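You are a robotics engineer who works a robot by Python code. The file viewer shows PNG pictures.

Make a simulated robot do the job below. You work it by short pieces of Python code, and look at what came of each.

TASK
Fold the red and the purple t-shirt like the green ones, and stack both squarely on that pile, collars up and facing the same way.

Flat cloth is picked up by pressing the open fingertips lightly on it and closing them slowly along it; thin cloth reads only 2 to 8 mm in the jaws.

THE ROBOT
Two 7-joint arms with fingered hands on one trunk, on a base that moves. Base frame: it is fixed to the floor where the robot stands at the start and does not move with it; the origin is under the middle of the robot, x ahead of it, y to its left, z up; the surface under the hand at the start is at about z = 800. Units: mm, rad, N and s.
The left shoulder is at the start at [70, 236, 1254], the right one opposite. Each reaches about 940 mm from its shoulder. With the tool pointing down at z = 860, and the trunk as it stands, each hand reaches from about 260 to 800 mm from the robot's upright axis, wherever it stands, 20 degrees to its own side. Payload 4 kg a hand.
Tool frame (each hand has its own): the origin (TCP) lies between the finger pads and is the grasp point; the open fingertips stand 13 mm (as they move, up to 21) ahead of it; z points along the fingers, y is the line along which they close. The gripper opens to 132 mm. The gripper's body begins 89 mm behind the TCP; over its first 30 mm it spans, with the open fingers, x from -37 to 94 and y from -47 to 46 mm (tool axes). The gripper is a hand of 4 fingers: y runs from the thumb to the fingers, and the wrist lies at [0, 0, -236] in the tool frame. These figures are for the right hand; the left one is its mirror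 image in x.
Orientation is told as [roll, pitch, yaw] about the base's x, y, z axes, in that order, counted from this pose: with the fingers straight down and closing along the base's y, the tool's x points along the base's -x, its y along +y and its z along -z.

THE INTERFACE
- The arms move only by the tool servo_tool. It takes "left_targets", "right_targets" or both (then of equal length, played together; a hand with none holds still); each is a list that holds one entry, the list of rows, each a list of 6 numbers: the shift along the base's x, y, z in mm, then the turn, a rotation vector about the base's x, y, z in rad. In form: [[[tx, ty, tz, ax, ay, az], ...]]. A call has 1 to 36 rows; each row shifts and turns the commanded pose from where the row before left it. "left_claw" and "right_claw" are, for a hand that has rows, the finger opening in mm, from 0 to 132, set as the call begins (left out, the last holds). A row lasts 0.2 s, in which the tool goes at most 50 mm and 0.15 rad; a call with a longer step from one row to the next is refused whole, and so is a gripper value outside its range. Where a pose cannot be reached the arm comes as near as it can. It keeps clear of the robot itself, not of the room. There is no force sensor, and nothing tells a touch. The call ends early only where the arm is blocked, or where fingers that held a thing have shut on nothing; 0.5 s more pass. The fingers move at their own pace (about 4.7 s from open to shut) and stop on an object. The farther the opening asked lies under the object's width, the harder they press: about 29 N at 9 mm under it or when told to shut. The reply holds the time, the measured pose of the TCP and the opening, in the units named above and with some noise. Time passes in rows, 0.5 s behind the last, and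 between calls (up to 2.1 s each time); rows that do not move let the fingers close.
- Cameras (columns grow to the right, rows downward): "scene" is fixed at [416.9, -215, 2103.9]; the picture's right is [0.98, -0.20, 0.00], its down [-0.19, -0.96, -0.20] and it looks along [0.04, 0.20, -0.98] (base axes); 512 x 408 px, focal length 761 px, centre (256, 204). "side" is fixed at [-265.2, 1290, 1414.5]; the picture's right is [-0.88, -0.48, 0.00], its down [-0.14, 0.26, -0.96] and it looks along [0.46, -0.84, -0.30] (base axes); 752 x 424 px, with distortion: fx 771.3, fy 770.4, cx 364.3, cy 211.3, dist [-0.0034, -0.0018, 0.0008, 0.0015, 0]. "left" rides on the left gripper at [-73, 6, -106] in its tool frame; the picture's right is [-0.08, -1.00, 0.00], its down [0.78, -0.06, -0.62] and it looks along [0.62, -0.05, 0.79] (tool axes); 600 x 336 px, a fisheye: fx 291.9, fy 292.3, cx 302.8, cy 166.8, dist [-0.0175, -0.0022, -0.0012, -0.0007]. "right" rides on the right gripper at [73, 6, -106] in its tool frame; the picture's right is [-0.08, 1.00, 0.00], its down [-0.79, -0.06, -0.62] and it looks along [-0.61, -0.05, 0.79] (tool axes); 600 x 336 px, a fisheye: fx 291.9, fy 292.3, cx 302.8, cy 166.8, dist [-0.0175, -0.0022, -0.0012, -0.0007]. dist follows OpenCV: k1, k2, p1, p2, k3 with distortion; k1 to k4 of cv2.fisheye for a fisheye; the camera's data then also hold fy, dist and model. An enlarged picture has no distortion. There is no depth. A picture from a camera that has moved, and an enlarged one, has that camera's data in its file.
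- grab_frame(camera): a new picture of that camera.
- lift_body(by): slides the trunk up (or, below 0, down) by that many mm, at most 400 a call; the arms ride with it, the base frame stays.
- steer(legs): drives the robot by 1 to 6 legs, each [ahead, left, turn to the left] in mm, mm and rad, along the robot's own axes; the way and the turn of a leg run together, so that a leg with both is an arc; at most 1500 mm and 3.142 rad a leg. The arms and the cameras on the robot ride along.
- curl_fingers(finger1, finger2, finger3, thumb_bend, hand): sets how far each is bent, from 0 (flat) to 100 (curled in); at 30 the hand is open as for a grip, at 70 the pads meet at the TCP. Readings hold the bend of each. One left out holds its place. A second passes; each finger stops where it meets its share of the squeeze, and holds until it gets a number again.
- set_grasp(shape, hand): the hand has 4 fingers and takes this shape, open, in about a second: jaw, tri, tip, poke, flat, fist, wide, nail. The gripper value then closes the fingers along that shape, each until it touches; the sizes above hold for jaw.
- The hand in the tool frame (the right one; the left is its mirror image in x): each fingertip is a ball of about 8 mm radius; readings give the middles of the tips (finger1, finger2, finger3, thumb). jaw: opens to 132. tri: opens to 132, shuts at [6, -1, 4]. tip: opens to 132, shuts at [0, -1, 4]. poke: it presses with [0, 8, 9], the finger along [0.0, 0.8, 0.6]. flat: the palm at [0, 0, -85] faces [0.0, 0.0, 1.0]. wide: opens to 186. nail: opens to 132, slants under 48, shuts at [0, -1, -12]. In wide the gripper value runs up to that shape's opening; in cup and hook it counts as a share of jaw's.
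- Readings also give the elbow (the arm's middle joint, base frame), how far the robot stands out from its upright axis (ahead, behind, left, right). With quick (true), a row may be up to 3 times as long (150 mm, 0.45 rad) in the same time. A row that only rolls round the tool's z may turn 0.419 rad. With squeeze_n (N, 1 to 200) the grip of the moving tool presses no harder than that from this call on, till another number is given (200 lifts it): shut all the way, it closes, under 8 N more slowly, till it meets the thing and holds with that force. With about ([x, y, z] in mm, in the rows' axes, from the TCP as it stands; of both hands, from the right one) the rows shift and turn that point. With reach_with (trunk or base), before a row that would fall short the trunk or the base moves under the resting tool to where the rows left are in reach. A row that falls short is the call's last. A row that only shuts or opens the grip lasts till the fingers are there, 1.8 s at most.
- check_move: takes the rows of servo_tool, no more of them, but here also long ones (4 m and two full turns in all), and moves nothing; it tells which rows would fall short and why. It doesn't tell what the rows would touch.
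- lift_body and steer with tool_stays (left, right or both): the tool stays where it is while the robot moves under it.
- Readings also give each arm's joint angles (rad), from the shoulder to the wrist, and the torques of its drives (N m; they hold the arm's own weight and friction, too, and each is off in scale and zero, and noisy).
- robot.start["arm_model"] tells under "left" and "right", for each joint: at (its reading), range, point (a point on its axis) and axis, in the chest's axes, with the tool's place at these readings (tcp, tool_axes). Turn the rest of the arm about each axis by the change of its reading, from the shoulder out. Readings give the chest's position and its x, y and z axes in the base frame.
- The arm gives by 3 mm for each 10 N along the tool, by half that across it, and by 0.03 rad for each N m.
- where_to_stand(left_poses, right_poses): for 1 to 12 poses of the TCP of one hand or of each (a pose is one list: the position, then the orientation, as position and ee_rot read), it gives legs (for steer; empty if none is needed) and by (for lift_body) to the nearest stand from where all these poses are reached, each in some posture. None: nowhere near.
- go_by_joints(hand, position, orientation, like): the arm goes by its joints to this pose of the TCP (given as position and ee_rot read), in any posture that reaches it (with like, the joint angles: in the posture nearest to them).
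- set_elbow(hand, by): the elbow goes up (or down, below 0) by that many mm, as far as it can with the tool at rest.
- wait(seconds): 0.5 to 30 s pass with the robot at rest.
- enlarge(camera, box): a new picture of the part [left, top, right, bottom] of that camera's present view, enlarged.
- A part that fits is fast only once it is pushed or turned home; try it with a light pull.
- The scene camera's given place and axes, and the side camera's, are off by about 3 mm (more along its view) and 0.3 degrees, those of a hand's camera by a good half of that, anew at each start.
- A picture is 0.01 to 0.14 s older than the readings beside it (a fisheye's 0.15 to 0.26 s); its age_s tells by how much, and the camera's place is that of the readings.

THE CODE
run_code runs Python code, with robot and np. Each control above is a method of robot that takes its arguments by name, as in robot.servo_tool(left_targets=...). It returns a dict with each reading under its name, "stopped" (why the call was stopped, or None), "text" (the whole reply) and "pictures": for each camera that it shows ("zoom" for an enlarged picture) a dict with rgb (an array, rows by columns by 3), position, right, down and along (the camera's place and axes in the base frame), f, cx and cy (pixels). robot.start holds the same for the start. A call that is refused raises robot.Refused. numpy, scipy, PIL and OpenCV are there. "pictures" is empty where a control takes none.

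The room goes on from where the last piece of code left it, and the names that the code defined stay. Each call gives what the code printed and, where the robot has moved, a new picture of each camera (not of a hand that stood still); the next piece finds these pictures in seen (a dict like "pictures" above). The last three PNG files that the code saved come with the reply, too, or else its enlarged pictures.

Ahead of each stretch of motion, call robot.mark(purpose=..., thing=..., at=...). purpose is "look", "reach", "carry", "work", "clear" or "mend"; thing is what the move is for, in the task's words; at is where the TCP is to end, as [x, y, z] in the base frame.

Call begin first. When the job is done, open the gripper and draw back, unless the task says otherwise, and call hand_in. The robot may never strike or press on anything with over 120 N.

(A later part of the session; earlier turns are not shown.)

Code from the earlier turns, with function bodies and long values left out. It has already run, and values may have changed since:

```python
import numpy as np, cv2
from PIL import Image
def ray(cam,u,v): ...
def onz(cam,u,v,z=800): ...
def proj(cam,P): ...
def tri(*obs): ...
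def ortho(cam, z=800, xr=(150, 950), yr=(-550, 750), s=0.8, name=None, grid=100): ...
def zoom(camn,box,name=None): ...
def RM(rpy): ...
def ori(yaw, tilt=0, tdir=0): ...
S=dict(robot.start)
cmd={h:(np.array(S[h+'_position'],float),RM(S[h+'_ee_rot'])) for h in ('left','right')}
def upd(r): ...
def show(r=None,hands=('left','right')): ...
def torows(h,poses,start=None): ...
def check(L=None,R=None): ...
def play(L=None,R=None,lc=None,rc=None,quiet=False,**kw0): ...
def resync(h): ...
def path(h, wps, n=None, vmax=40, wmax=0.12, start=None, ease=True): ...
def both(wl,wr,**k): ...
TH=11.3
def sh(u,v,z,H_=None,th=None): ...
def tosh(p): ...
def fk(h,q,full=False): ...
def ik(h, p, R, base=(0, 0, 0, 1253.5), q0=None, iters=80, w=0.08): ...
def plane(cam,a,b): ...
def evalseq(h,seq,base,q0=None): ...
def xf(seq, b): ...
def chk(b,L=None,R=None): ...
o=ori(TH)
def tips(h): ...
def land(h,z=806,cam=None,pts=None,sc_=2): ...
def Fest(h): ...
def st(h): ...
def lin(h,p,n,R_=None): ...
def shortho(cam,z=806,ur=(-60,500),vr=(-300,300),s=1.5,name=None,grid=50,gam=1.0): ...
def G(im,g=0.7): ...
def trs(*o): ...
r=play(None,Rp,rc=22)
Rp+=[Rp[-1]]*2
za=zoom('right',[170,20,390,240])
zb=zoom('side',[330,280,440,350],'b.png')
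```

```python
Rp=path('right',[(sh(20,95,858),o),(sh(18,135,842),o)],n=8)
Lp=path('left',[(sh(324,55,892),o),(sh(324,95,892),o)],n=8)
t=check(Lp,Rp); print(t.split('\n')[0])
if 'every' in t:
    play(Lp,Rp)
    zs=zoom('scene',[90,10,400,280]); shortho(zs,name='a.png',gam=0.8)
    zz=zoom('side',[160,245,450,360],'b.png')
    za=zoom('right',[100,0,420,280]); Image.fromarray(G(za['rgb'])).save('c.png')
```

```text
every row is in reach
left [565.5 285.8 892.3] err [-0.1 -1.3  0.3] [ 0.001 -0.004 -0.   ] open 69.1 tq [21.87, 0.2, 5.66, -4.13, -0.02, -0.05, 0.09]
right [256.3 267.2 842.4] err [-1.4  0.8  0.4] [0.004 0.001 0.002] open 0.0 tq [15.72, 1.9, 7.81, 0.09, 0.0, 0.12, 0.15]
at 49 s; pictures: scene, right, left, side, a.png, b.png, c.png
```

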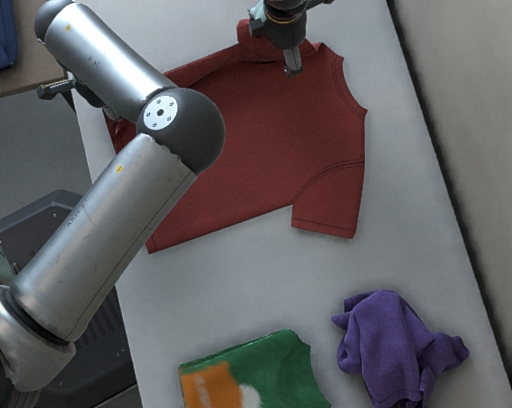

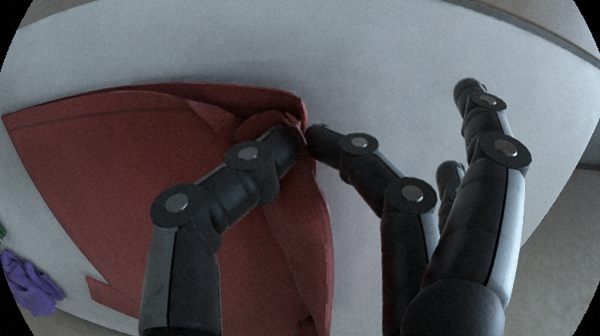

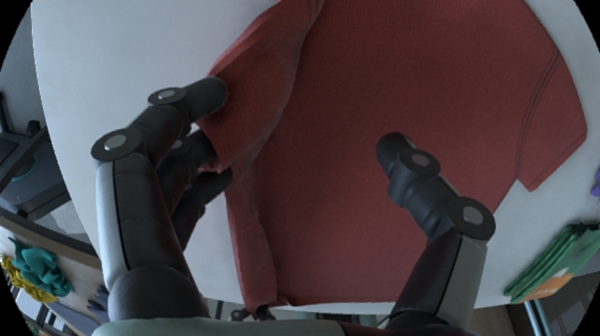

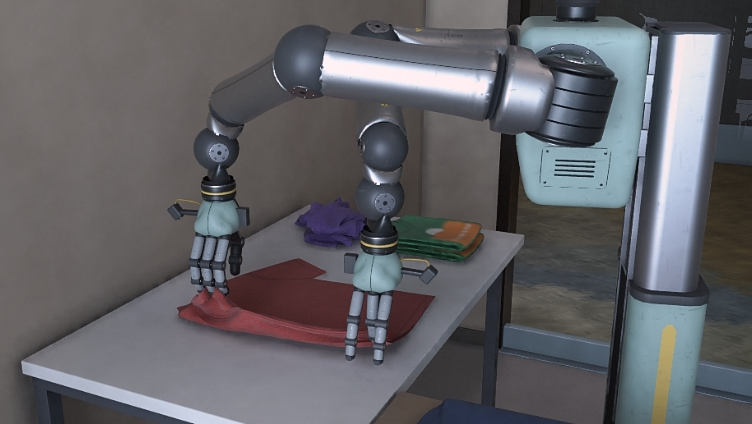

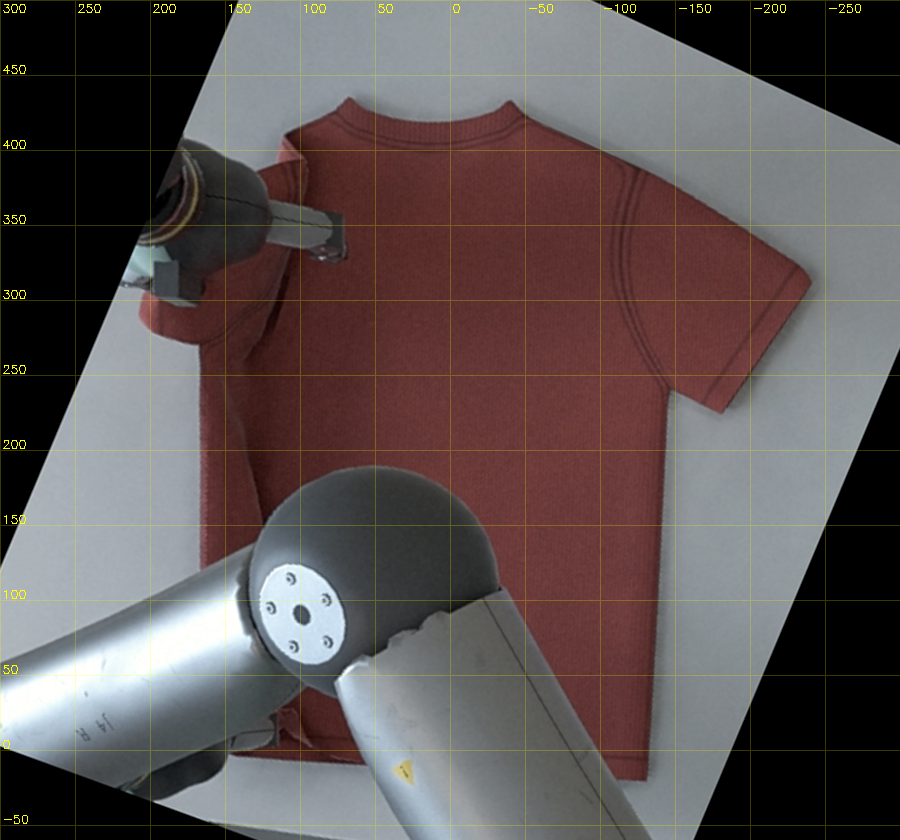

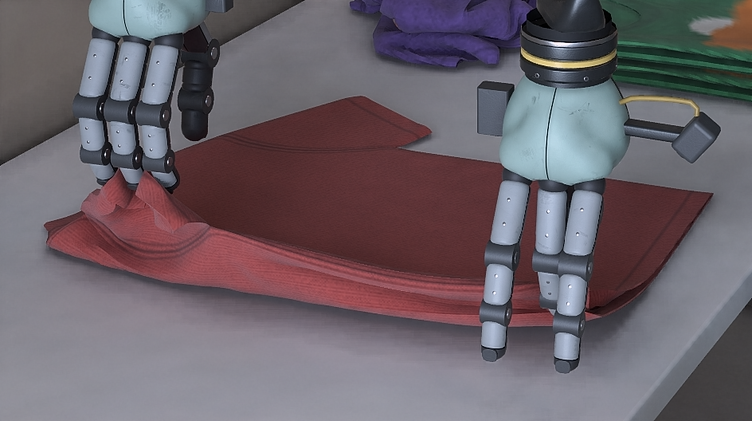

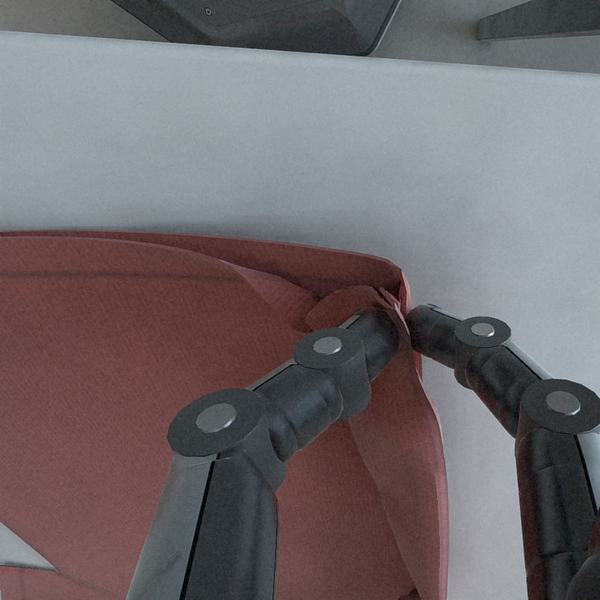

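```python
robot.mark(purpose='mend',thing='lay the left side of the red t-shirt flat again',at=[float(x) for x in sh(330,195,836)])
Lp=path('left',[(sh(328,150,875),o),(sh(334,192,836),o)],n=8)
Rp=path('right',[(sh(18,138,828),o)],n=8)
play(Lp,Rp,quiet=True)
Rp=lin('right',sh(18,158,825),7)+[(sh(18,170,824),o),(sh(18,184,824),o),(sh(18,198,824),o),(sh(18,210,826),o),(sh(18,218,835),o)]
t=check(None,Rp); print(t.split('\n')[0])
if 'every' in t:
    play(None,Rp,rc=40)
r=robot.set_grasp(shape='tip',hand='left'); upd(r)
zs=zoom('scene',[70,0,400,280]); shortho(zs,name='a.png',gam=0.8)
zz=zoom('side',[150,255,450,380],'b.png')
```

```text
right hand would fall short: row 11, 12 (row 11: joint 2, 5 at its end (1 is at the shoulder); short by 13.0 mm and 0.0 rad; no clear posture reaches the last pose from here; it does with the base 71.0 mm ahead and 71.0 to the left; it does with the tool turned by [0.14, 0.209, 0.0] rad about the base axes; with reach_with the robot looks for a place from which the rows are in reach)
at 52 s; pictures: scene, right, left, side, a.png, b.png
```

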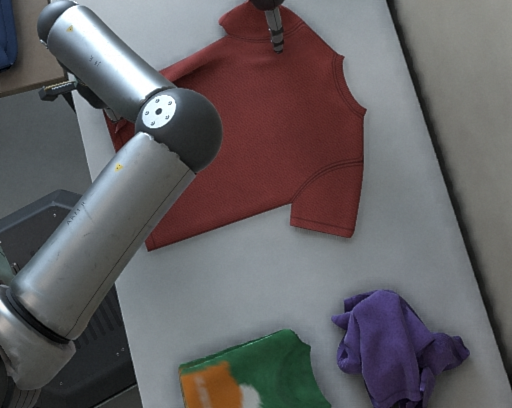

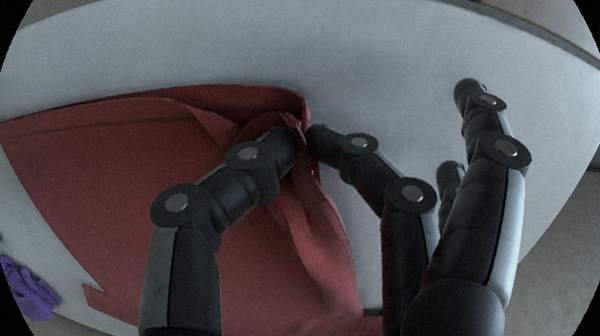

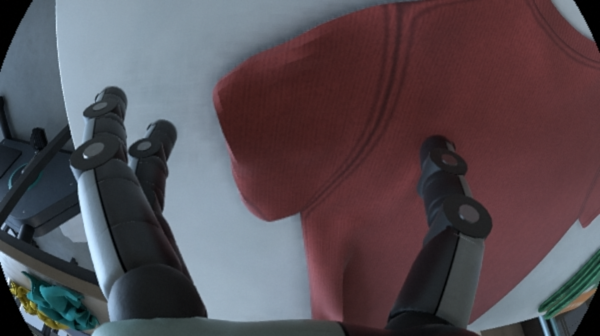

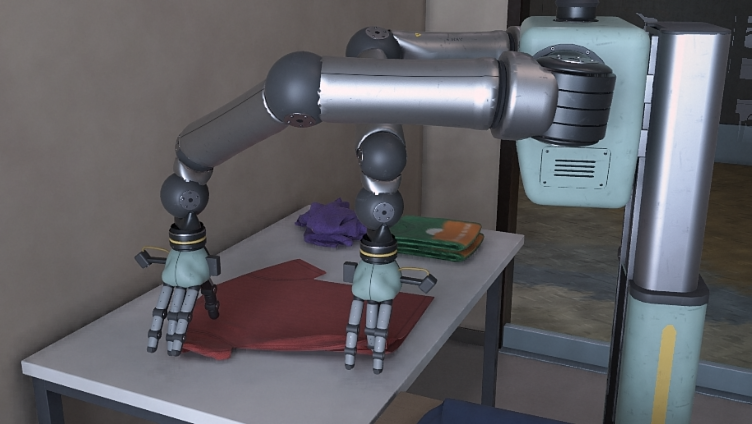

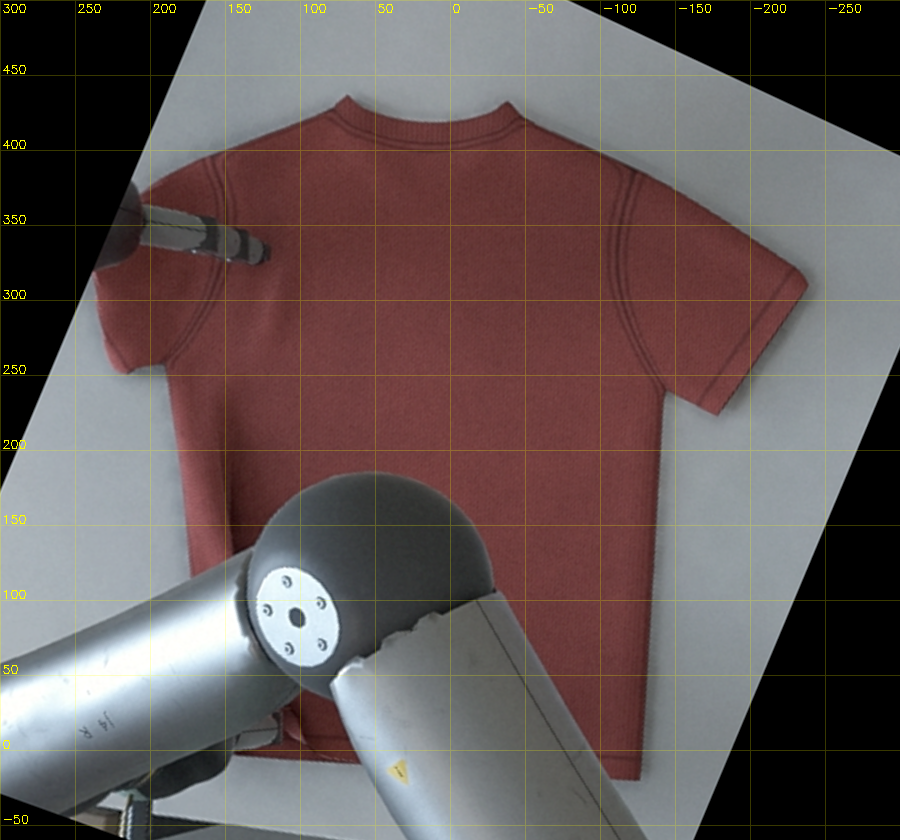

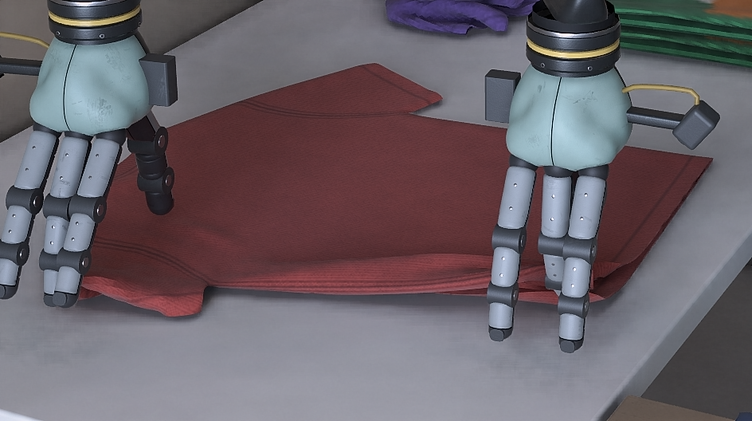

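```python
ot=ori(TH,8,TH-90)
Rp=lin('right',sh(18,150,826),4,ori(TH,4,TH-90))+[(sh(18,162,825),ori(TH,6,TH-90)),(sh(18,176,824),ot),(sh(18,190,823),ot),(sh(18,204,823),ot),(sh(18,215,825),ot),(sh(18,218,840),ot)]
t=check(None,Rp); print(t.split('\n')[0])
if 'every' in t:
    play(None,Rp,rc=22)
    zz=zoom('side',[150,255,450,380],'b.png')
    za=zoom('right',[100,0,420,280]); zb=zoom('left',[170,40,370,260]); Image.fromarray(G(np.hstack([za['rgb'],zb['rgb']]))).save('c.png')
```

```text
every row is in reach
right [240.6 348.6 840.1] err [-0.8  0.8  0.1] [ 0.001 -0.003 -0.   ] open 23.9 tq [16.29, -0.94, 8.59, 1.0, 0.21, 0.15, 0.07]
at 55 s; pictures: scene, right, side, b.png, c.png
```

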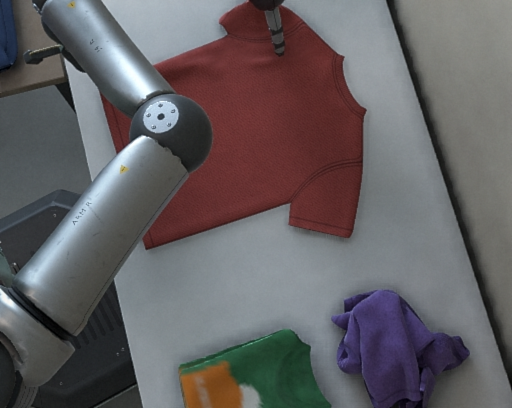

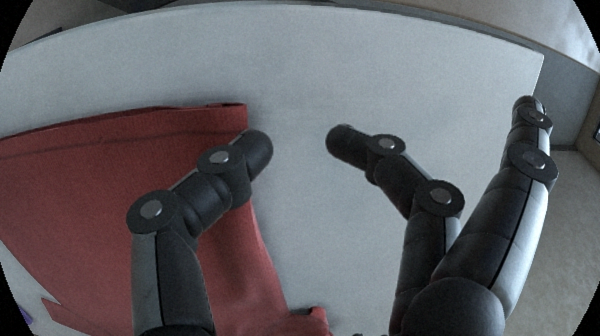

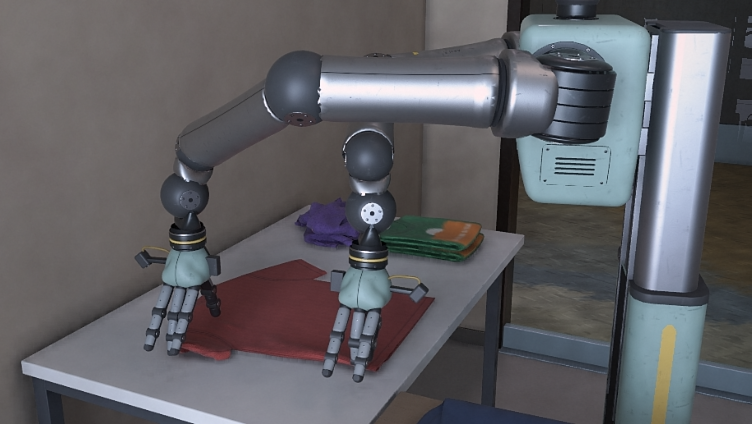

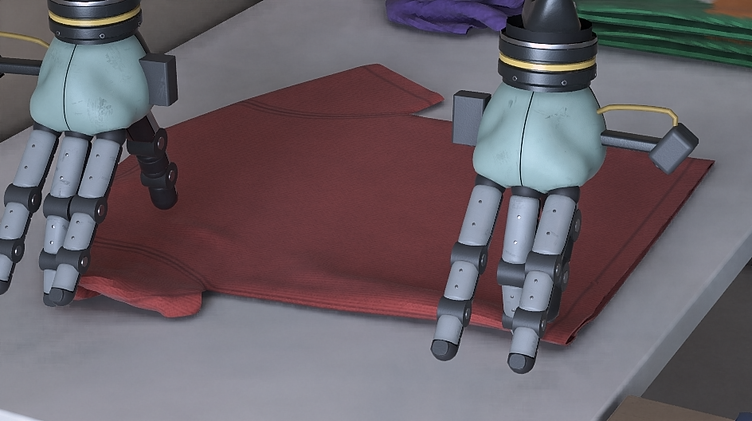

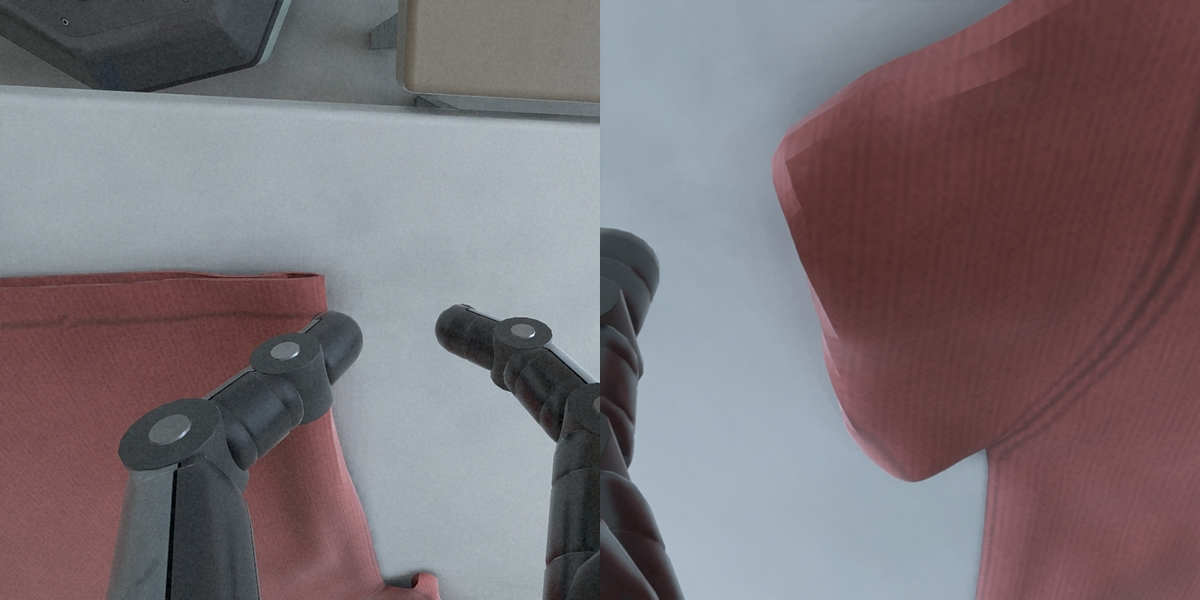

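```python
zs=zoom('scene',[70,0,400,280]); shortho(zs,name='a.png',gam=0.8,s=1.6)
cr,cl=seen['right'],robot.grab_frame(camera='left')['pictures']['left']
print('hem corner',tosh(onz(za,324,275,804)),'edge',tosh(onz(za,329,400,804)),tosh(onz(za,345,470,804)))
print('sleeve',[tosh(onz(zb,*p,810)) for p in [(175,150),(260,75),(225,360),(315,482),(388,450)]])
```

```text
hem corner [  8.6 193.8] edge [ 70.9 183.7] [123.5 182.4]
sleeve [array([349.8, 236.3]), array([365.7, 218.9]), array([296.7, 230.4]), array([253.8, 208. ]), array([268.4, 188.1])]
at 55 s; pictures: a.png
```

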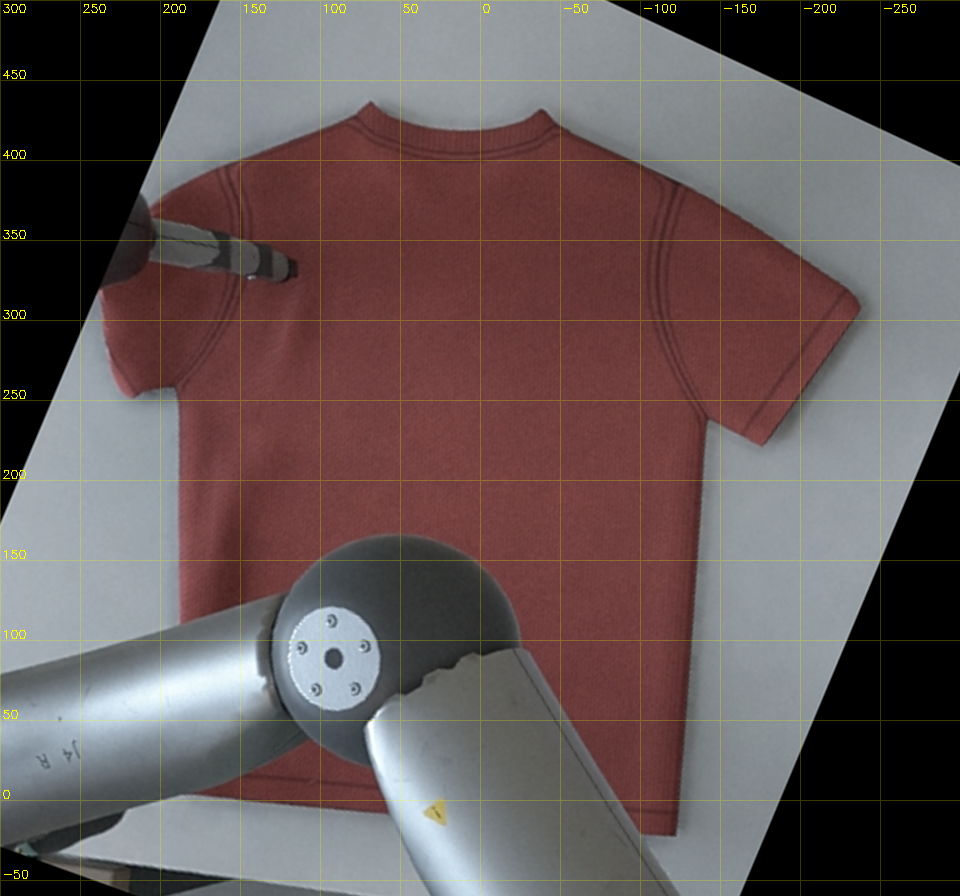

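```python
H=sh(-12,42,0)[:2]; TH=7.9; o=ori(TH); print(H)
robot.mark(purpose='reach',thing='red t-shirt, left sleeve end and hem corner',at=[float(x) for x in sh(338,199,816)])
oc=ori(TH-45)
Lp=path('left',[(sh(338,199,838),o)],n=18)
Rp=path('right',[(sh(28,136,836),oc)],n=12)
t=check(Lp,Rp+[Rp[-1]]*6); print(t.split('\n')[0])
if 'every' in t:
    play(Lp,Rp,lc=23,rc=20)
```

```text
[246.50288604 169.33446193]
every row is in reach
left [552.5 411.9 837.9] err [-1.4 -1.  -0.1] [ 0.    -0.002 -0.002] open 24.2 tq [22.39, -0.9, 4.77, -3.82, 0.01, -0.05, 0.0]
right [255.1 308.2 836.8] err [-0.4  0.3  0.8] [-0.004  0.003  0.002] open 21.0 tq [16.59, -0.88, 8.0, 1.86, -0.09, -0.08, 0.11]
at 59 s; pictures: scene, right, left, side
```

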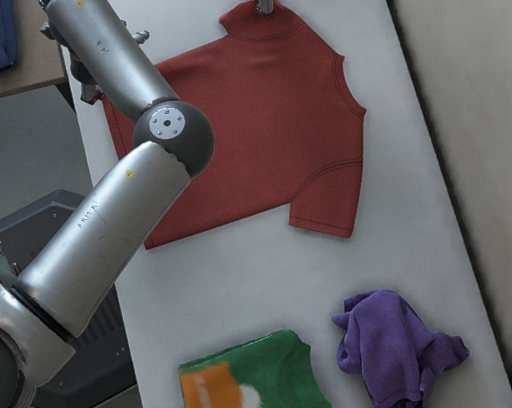

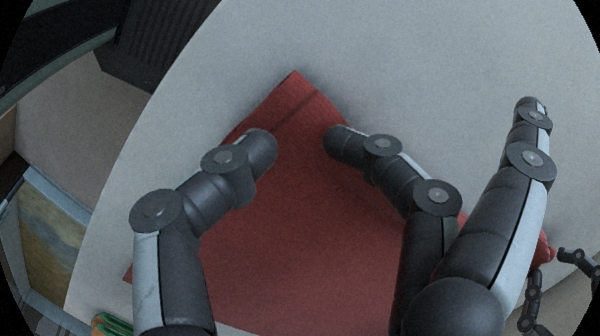

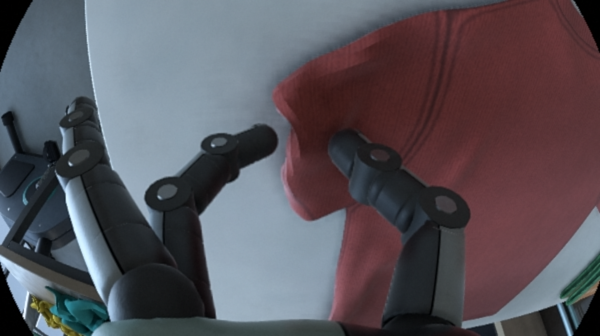

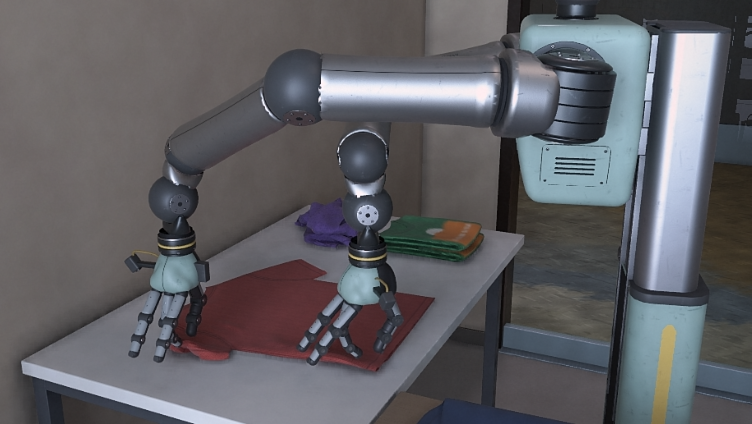

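```python
Image.fromarray(G(np.vstack([land('left',808)[:500],land('right',804)[:500]]))).save('a.png')
```

```text
at 59 s; pictures: a.png
```

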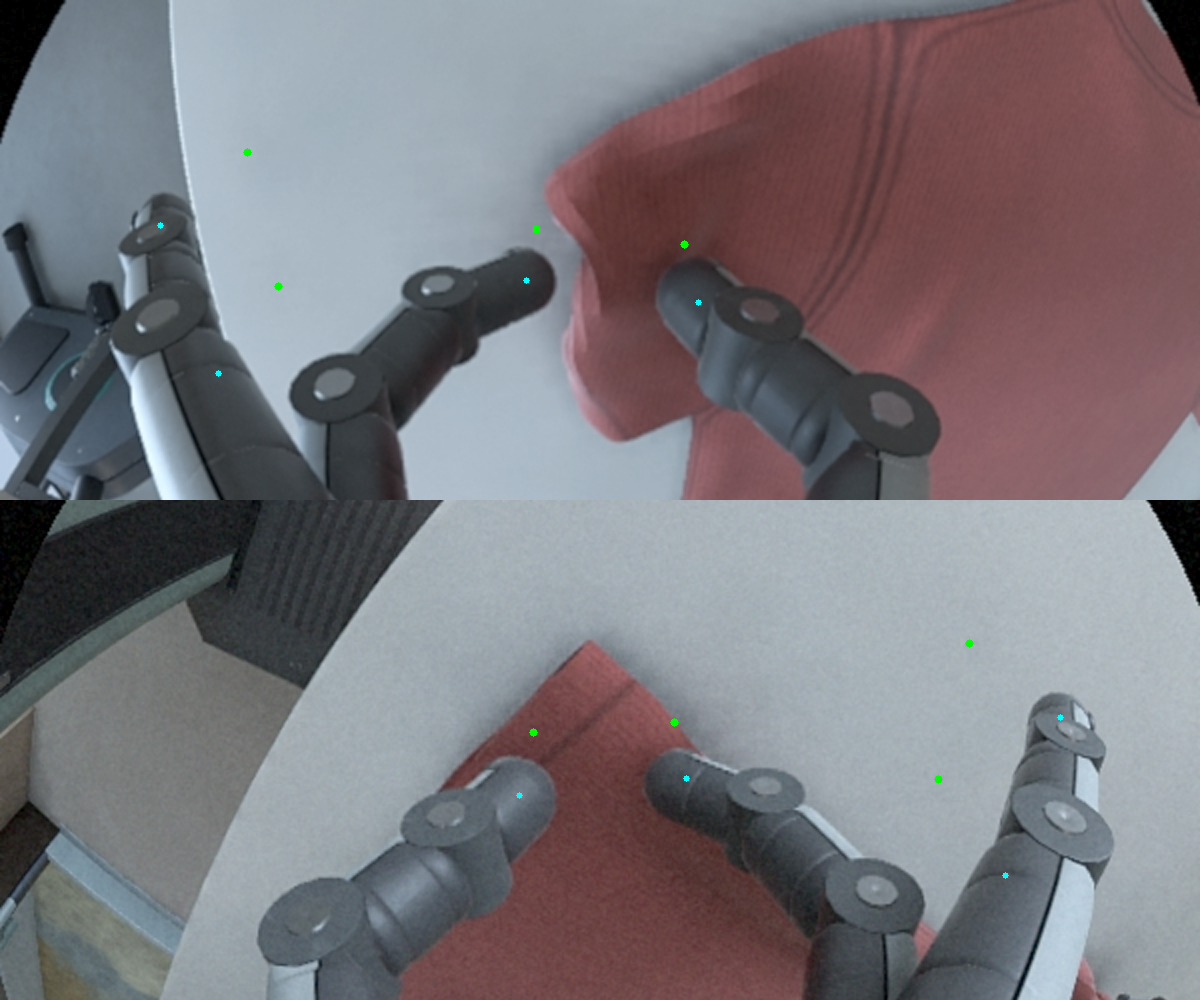

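```python
Lp,Rp=lin('left',sh(340,197,817.5),4),lin('right',sh(26.5,134,814.5),4)
play(Lp,Rp,quiet=True); st('left');st('right')
Lp=lin('left',sh(340,188,817.5),4); Lp+=[Lp[-1]]*2
play(Lp,[cmd['right']]*6,lc=0,rc=0,quiet=True); st('left');st('right')
a=zoom('right',[190,30,410,250]);b_=zoom('left',[190,30,410,250])
robot.mark(purpose='work',thing='fold the left side of the red t-shirt',at=[float(x) for x in sh(338,8,838)])
Lp=path('left',[(sh(340,180,842),o),(sh(339,150,880),o),(sh(338,105,898),o)],n=8)
Rp=path('right',[(sh(26,131,826),oc),(sh(26,120,842),oc),(sh(26,100,852),ori(TH-40,8,TH-90))],n=8)
play(Lp,Rp)
c=zoom('right',[190,30,410,250]);d=zoom('left',[190,30,410,250])
Image.fromarray(G(np.vstack([np.hstack([a['rgb'],b_['rgb']]),np.hstack([c['rgb'],d['rgb']])]))).resize((900,900)).save('a.png')
zz=zoom('side',[150,245,450,370],'b.png')
zs=zoom('scene',[70,0,400,280]); shortho(zs,name='c.png',gam=0.8,s=1.3);
```

```text
left cmd z 817.5 err [-1.5 -0.8  0.8] tipz [-12.7   5.  -11.2   2.5] op 24.0 tq [20.73, 0.44, 4.76, -3.9, -0.03, 0.01]
right cmd z 814.5 err [-0.8  0.3  3.4] tipz [-12.2   5.  -13.4   2.8] op 21.7 tq [14.17, -2.16, 6.48, 1.43, -0.04, 0.34]
left cmd z 817.5 err [-1.1 -1.5  1.4] tipz [-8.8  6.3 -9.6  4.7] op 0.0 tq [20.49, -0.09, 3.77, -3.19, -0.11, -0.34]
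right cmd z 814.5 err [-0.7  0.5  3.6] tipz [-7.1  5.4 -6.7  3.2] op 0.0 tq [13.59, -1.37, 5.95, 0.79, 0.19, -0.19]
left [565.7 318.4 898.1] err [-1.2 -1.4  0.1] [ 0.002 -0.002 -0.002] open 0.0 tq [21.76, 0.06, 5.51, -3.87, 0.12, -0.03, -0.04]
right [258.2 272.  852.4] err [-0.3  0.   0.4] [-0.005 -0.002  0.001] open 0.0 tq [16.22, -0.07, 8.46, 1.17, 0.17, 0.05, 0.06]
at 66 s; pictures: scene, right, left, side, a.png, b.png, c.png
```

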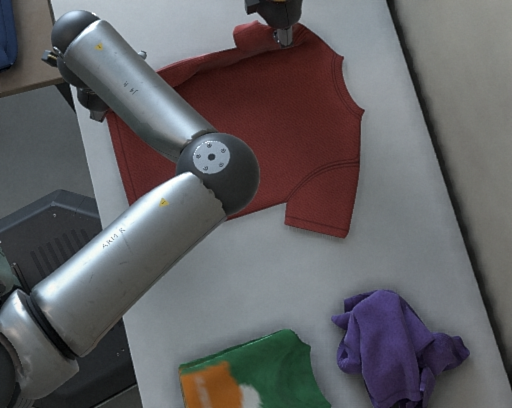

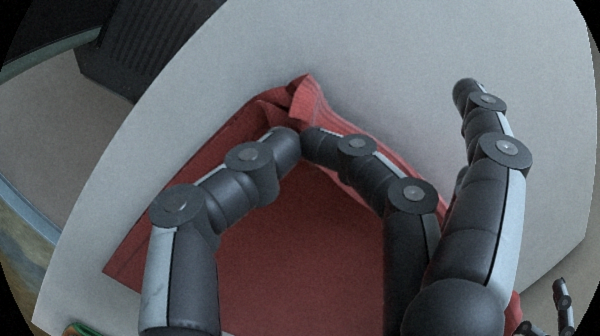

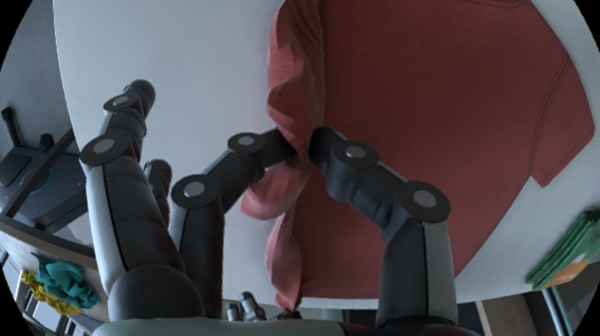

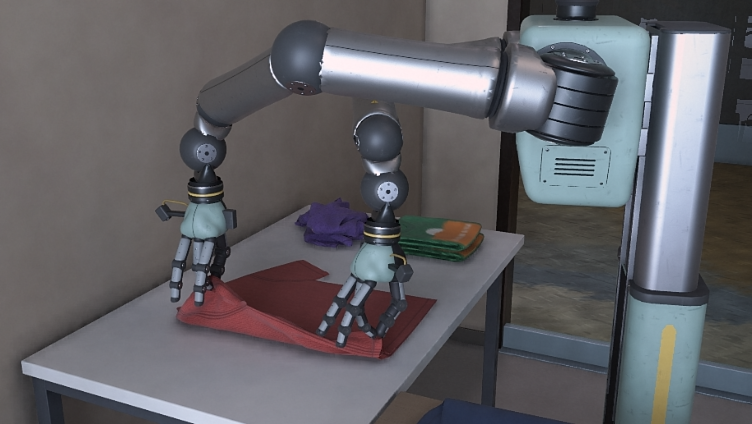

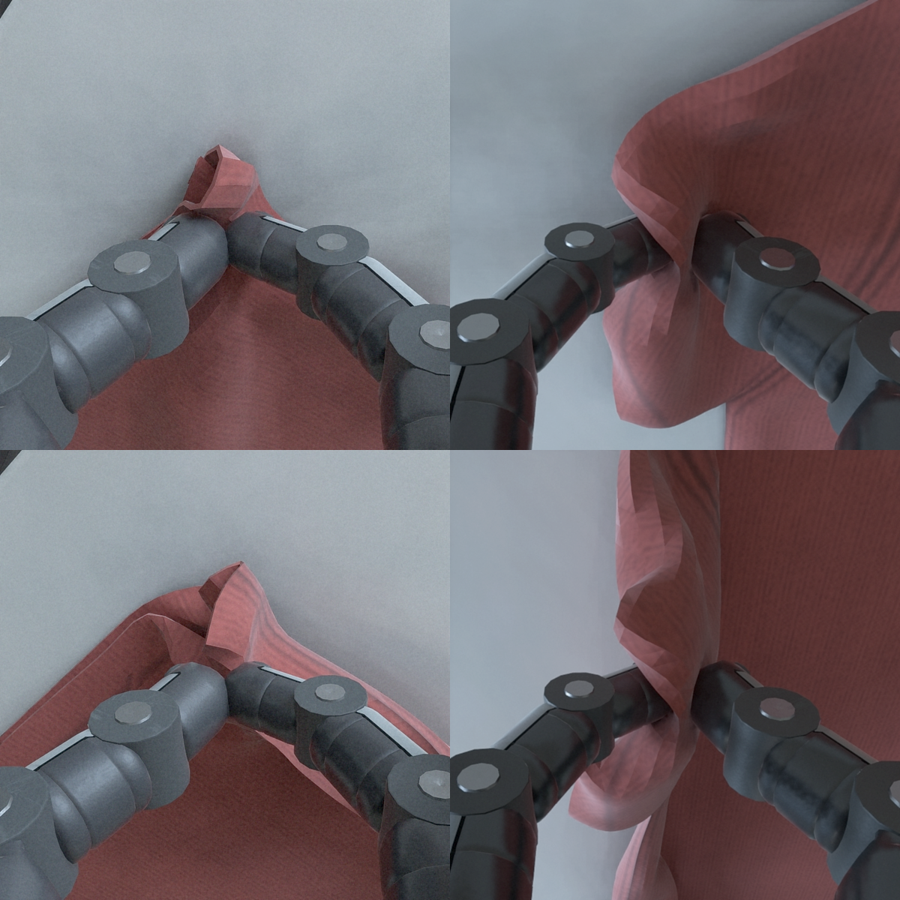

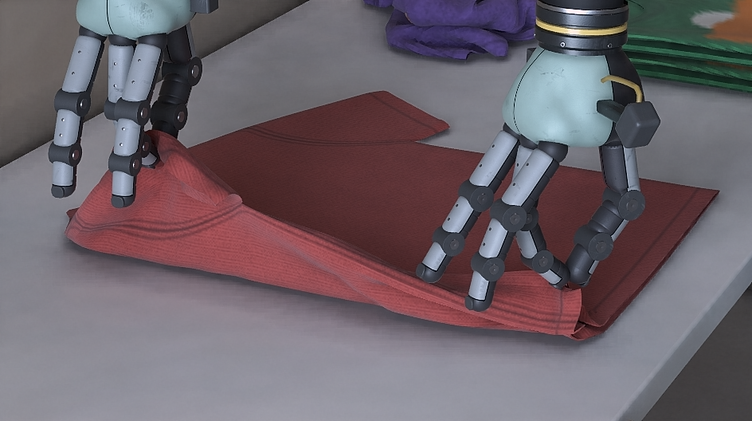

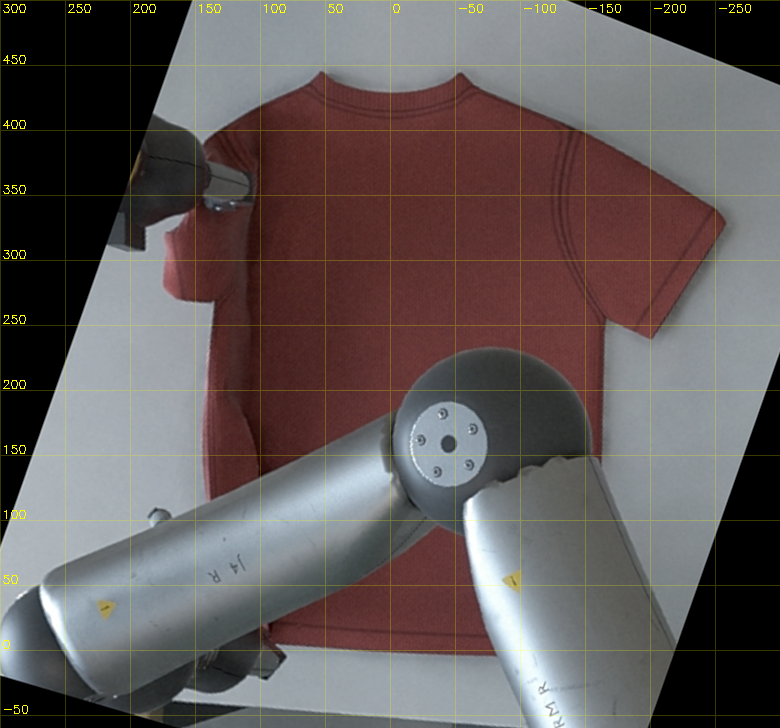

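```python
Lp=path('left',[(sh(337,60,888),o),(sh(336,20,864),o),(sh(336,0,842),o)],n=8)
Rp=path('right',[(sh(24,80,851),ori(TH-25,12,TH-90)),(sh(23,64,843),ori(TH-10,15,TH-90)),(sh(22,55,834),ori(TH,15,TH-90))],n=8)
play(Lp,Rp)
def look3(box=[150,245,450,370],sb=[70,0,400,280],hb=[150,0,450,300],z=806,**k):
    global zz,zs
    c=zoom('right',hb);d=zoom('left',hb)
    Image.fromarray(G(np.hstack([d['rgb'],c['rgb']]))).save('a.png')
    zz=zoom('side',box,'b.png')
    zs=zoom('scene',sb); shortho(zs,name='c.png',gam=0.8,s=1.3,z=z,**k)
look3()
```

```text
left [578.6 213.5 841.8] err [-0.7 -2.  -0.2] [ 0.002 -0.002 -0.002] open 0.0 tq [21.51, -0.5, 4.27, -3.92, -0.05, -0.02, 0.05]
right [260.6 226.9 834.4] err [-0.1  0.1  0.4] [-0.004 -0.001  0.   ] open 0.0 tq [16.76, -0.82, 7.88, 1.87, 0.41, -0.02, 0.08]
at 69 s; pictures: scene, right, left, side, a.png, b.png, c.png
```

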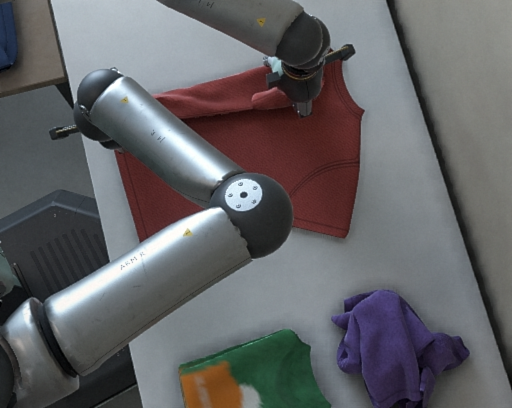

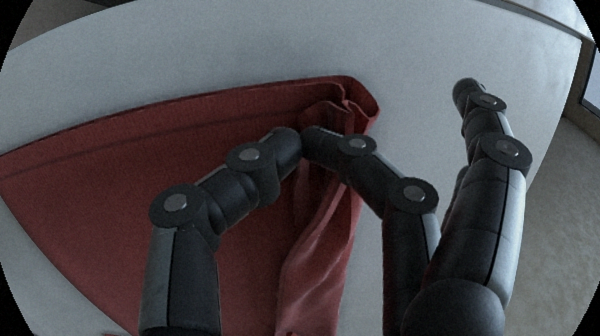

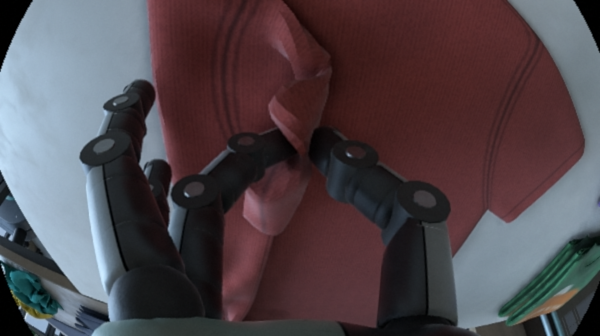

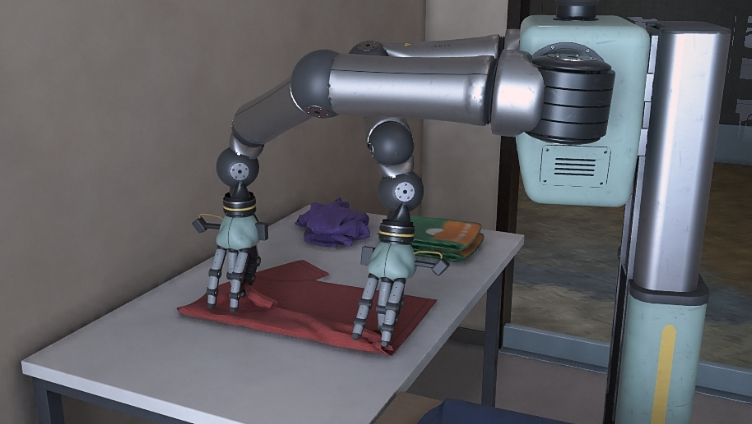

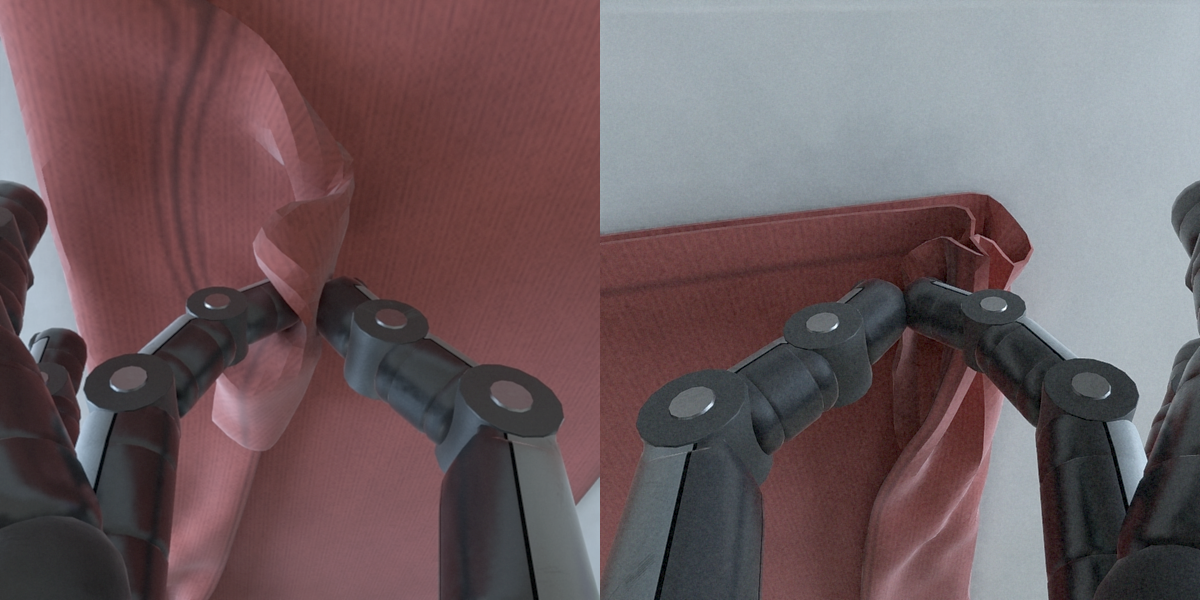

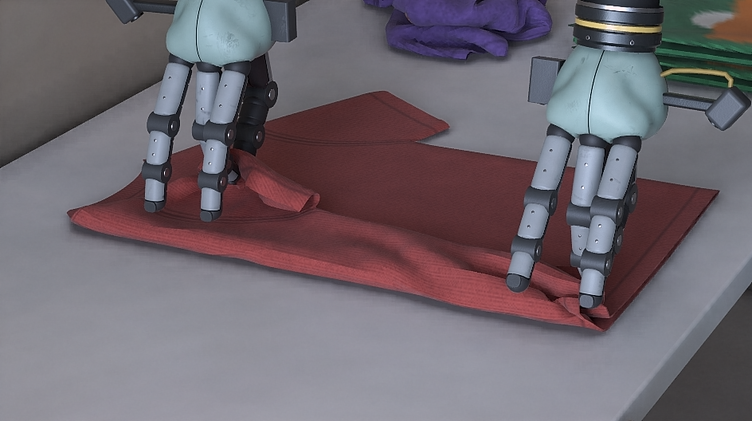

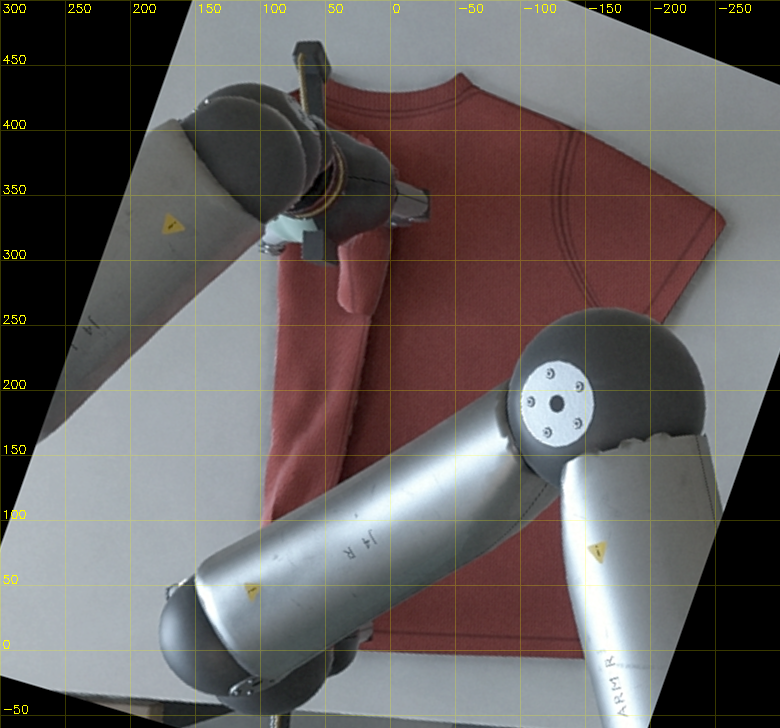

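```python
za=zoom('right',[270,50,420,260]); Image.fromarray(G(za['rgb'])).save('a.png')
zb=zoom('side',[320,310,410,362],'b.png')
print([np.r_[tosh(t),t[2].round()] for t in tips('right')])
```

```text
[array([ -1.1, 130.5, 850. ]), array([ 21.9,  62.9, 831. ]), array([ 45.4, 141.1, 858. ]), array([ 21.8,  48.7, 830. ])]
at 69 s; pictures: a.png, b.png
```

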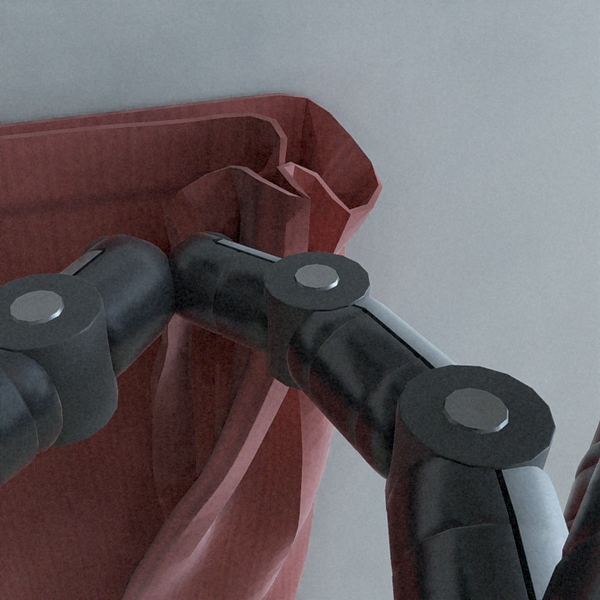

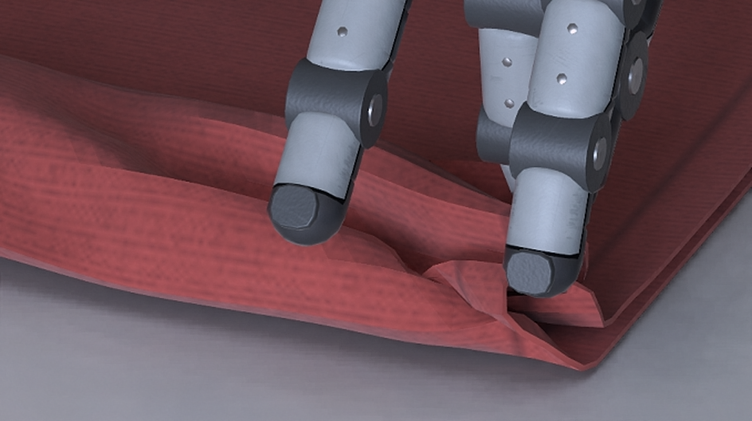

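```python
def cut(camA,a,b,camB,pts):
    o2,n2=plane(camA,a,b); out=[]
    for uv in pts:
        o1,d=ray(camB,*uv); p=o1+d*((o2-o1)@n2)/(d@n2); out.append(np.r_[tosh(p),p[2].round()])
    return out
print(cut(za,(290,380),(215,490),zb,[(350,160),(420,190),(500,215),(280,125)]))
print(cut(za,(275,380),(190,490),zb,[(350,140),(420,165),(500,200)]))
print(trs((za,380,187),(zb,507,313)),trs((za,306,97),(zb,583,370)),trs((za,278,122),(zb,604,326)))
for uv in [(305,200),(290,380),(215,490)]: print([np.r_[tosh(onz(za,*uv,z)),z] for z in (810,820,830)])
```

```text
[array([ 71.5,  63.6, 833. ]), array([ 51.8,  74.5, 834. ]), array([ 30.5,  85. , 837. ]), array([ 92.1,  51.5, 832. ])]
[array([ 74.9,  54.7, 833. ]), array([ 54.8,  66.4, 836. ]), array([ 32. ,  80.7, 839. ])]
(array([ 21. ,  99.7, 821.9]), [3.1, 3.1]) (array([  7.1,  90.3, 807.1]), [3.5, 3.5]) (array([  6.8,  81.7, 813.6]), [2.2, 2.2])
[array([ 23.9,  88.6, 810. ]), array([ 18.1,  84.3, 820. ]), array([ 12.3,  80. , 830. ])]
[array([ 72.9,  86.2, 810. ]), array([ 63.3,  82. , 820. ]), array([ 53.7,  77.9, 830. ])]
[array([106.2,  65.2, 810. ]), array([ 94. ,  62.7, 820. ]), array([ 81.9,  60.2, 830. ])]
at 69 s; pictures: none, as the robot has not moved
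```

```python
robot.mark(purpose='mend',thing='slipped hem corner of the red t-shirt',at=[float(x) for x in sh(30,80,830)])
Rp=path('right',[(sh(24,50,850),ori(TH,10,TH-90)),(sh(28,66,858),ori(TH,3,TH-90)),(sh(30,81,852),o)],n=7)
play(None,Rp,rc=26)
za=zoom('right',[220,40,420,260]); Image.fromarray(G(za['rgb'])).save('a.png')
zb=zoom('side',[320,300,420,362],'b.png')
Image.fromarray(G(land('right',826)[:600,300:900])).save('c.png')
```

```text
right [264.3 254.8 851.9] err [-0.8  1.1 -0.1] [0.002 0.    0.   ] open 26.4 tq [15.95, 0.12, 7.37, -0.08, -0.01, 0.1, 0.09]
at 71 s; pictures: scene, right, side, a.png, b.png, c.png
```

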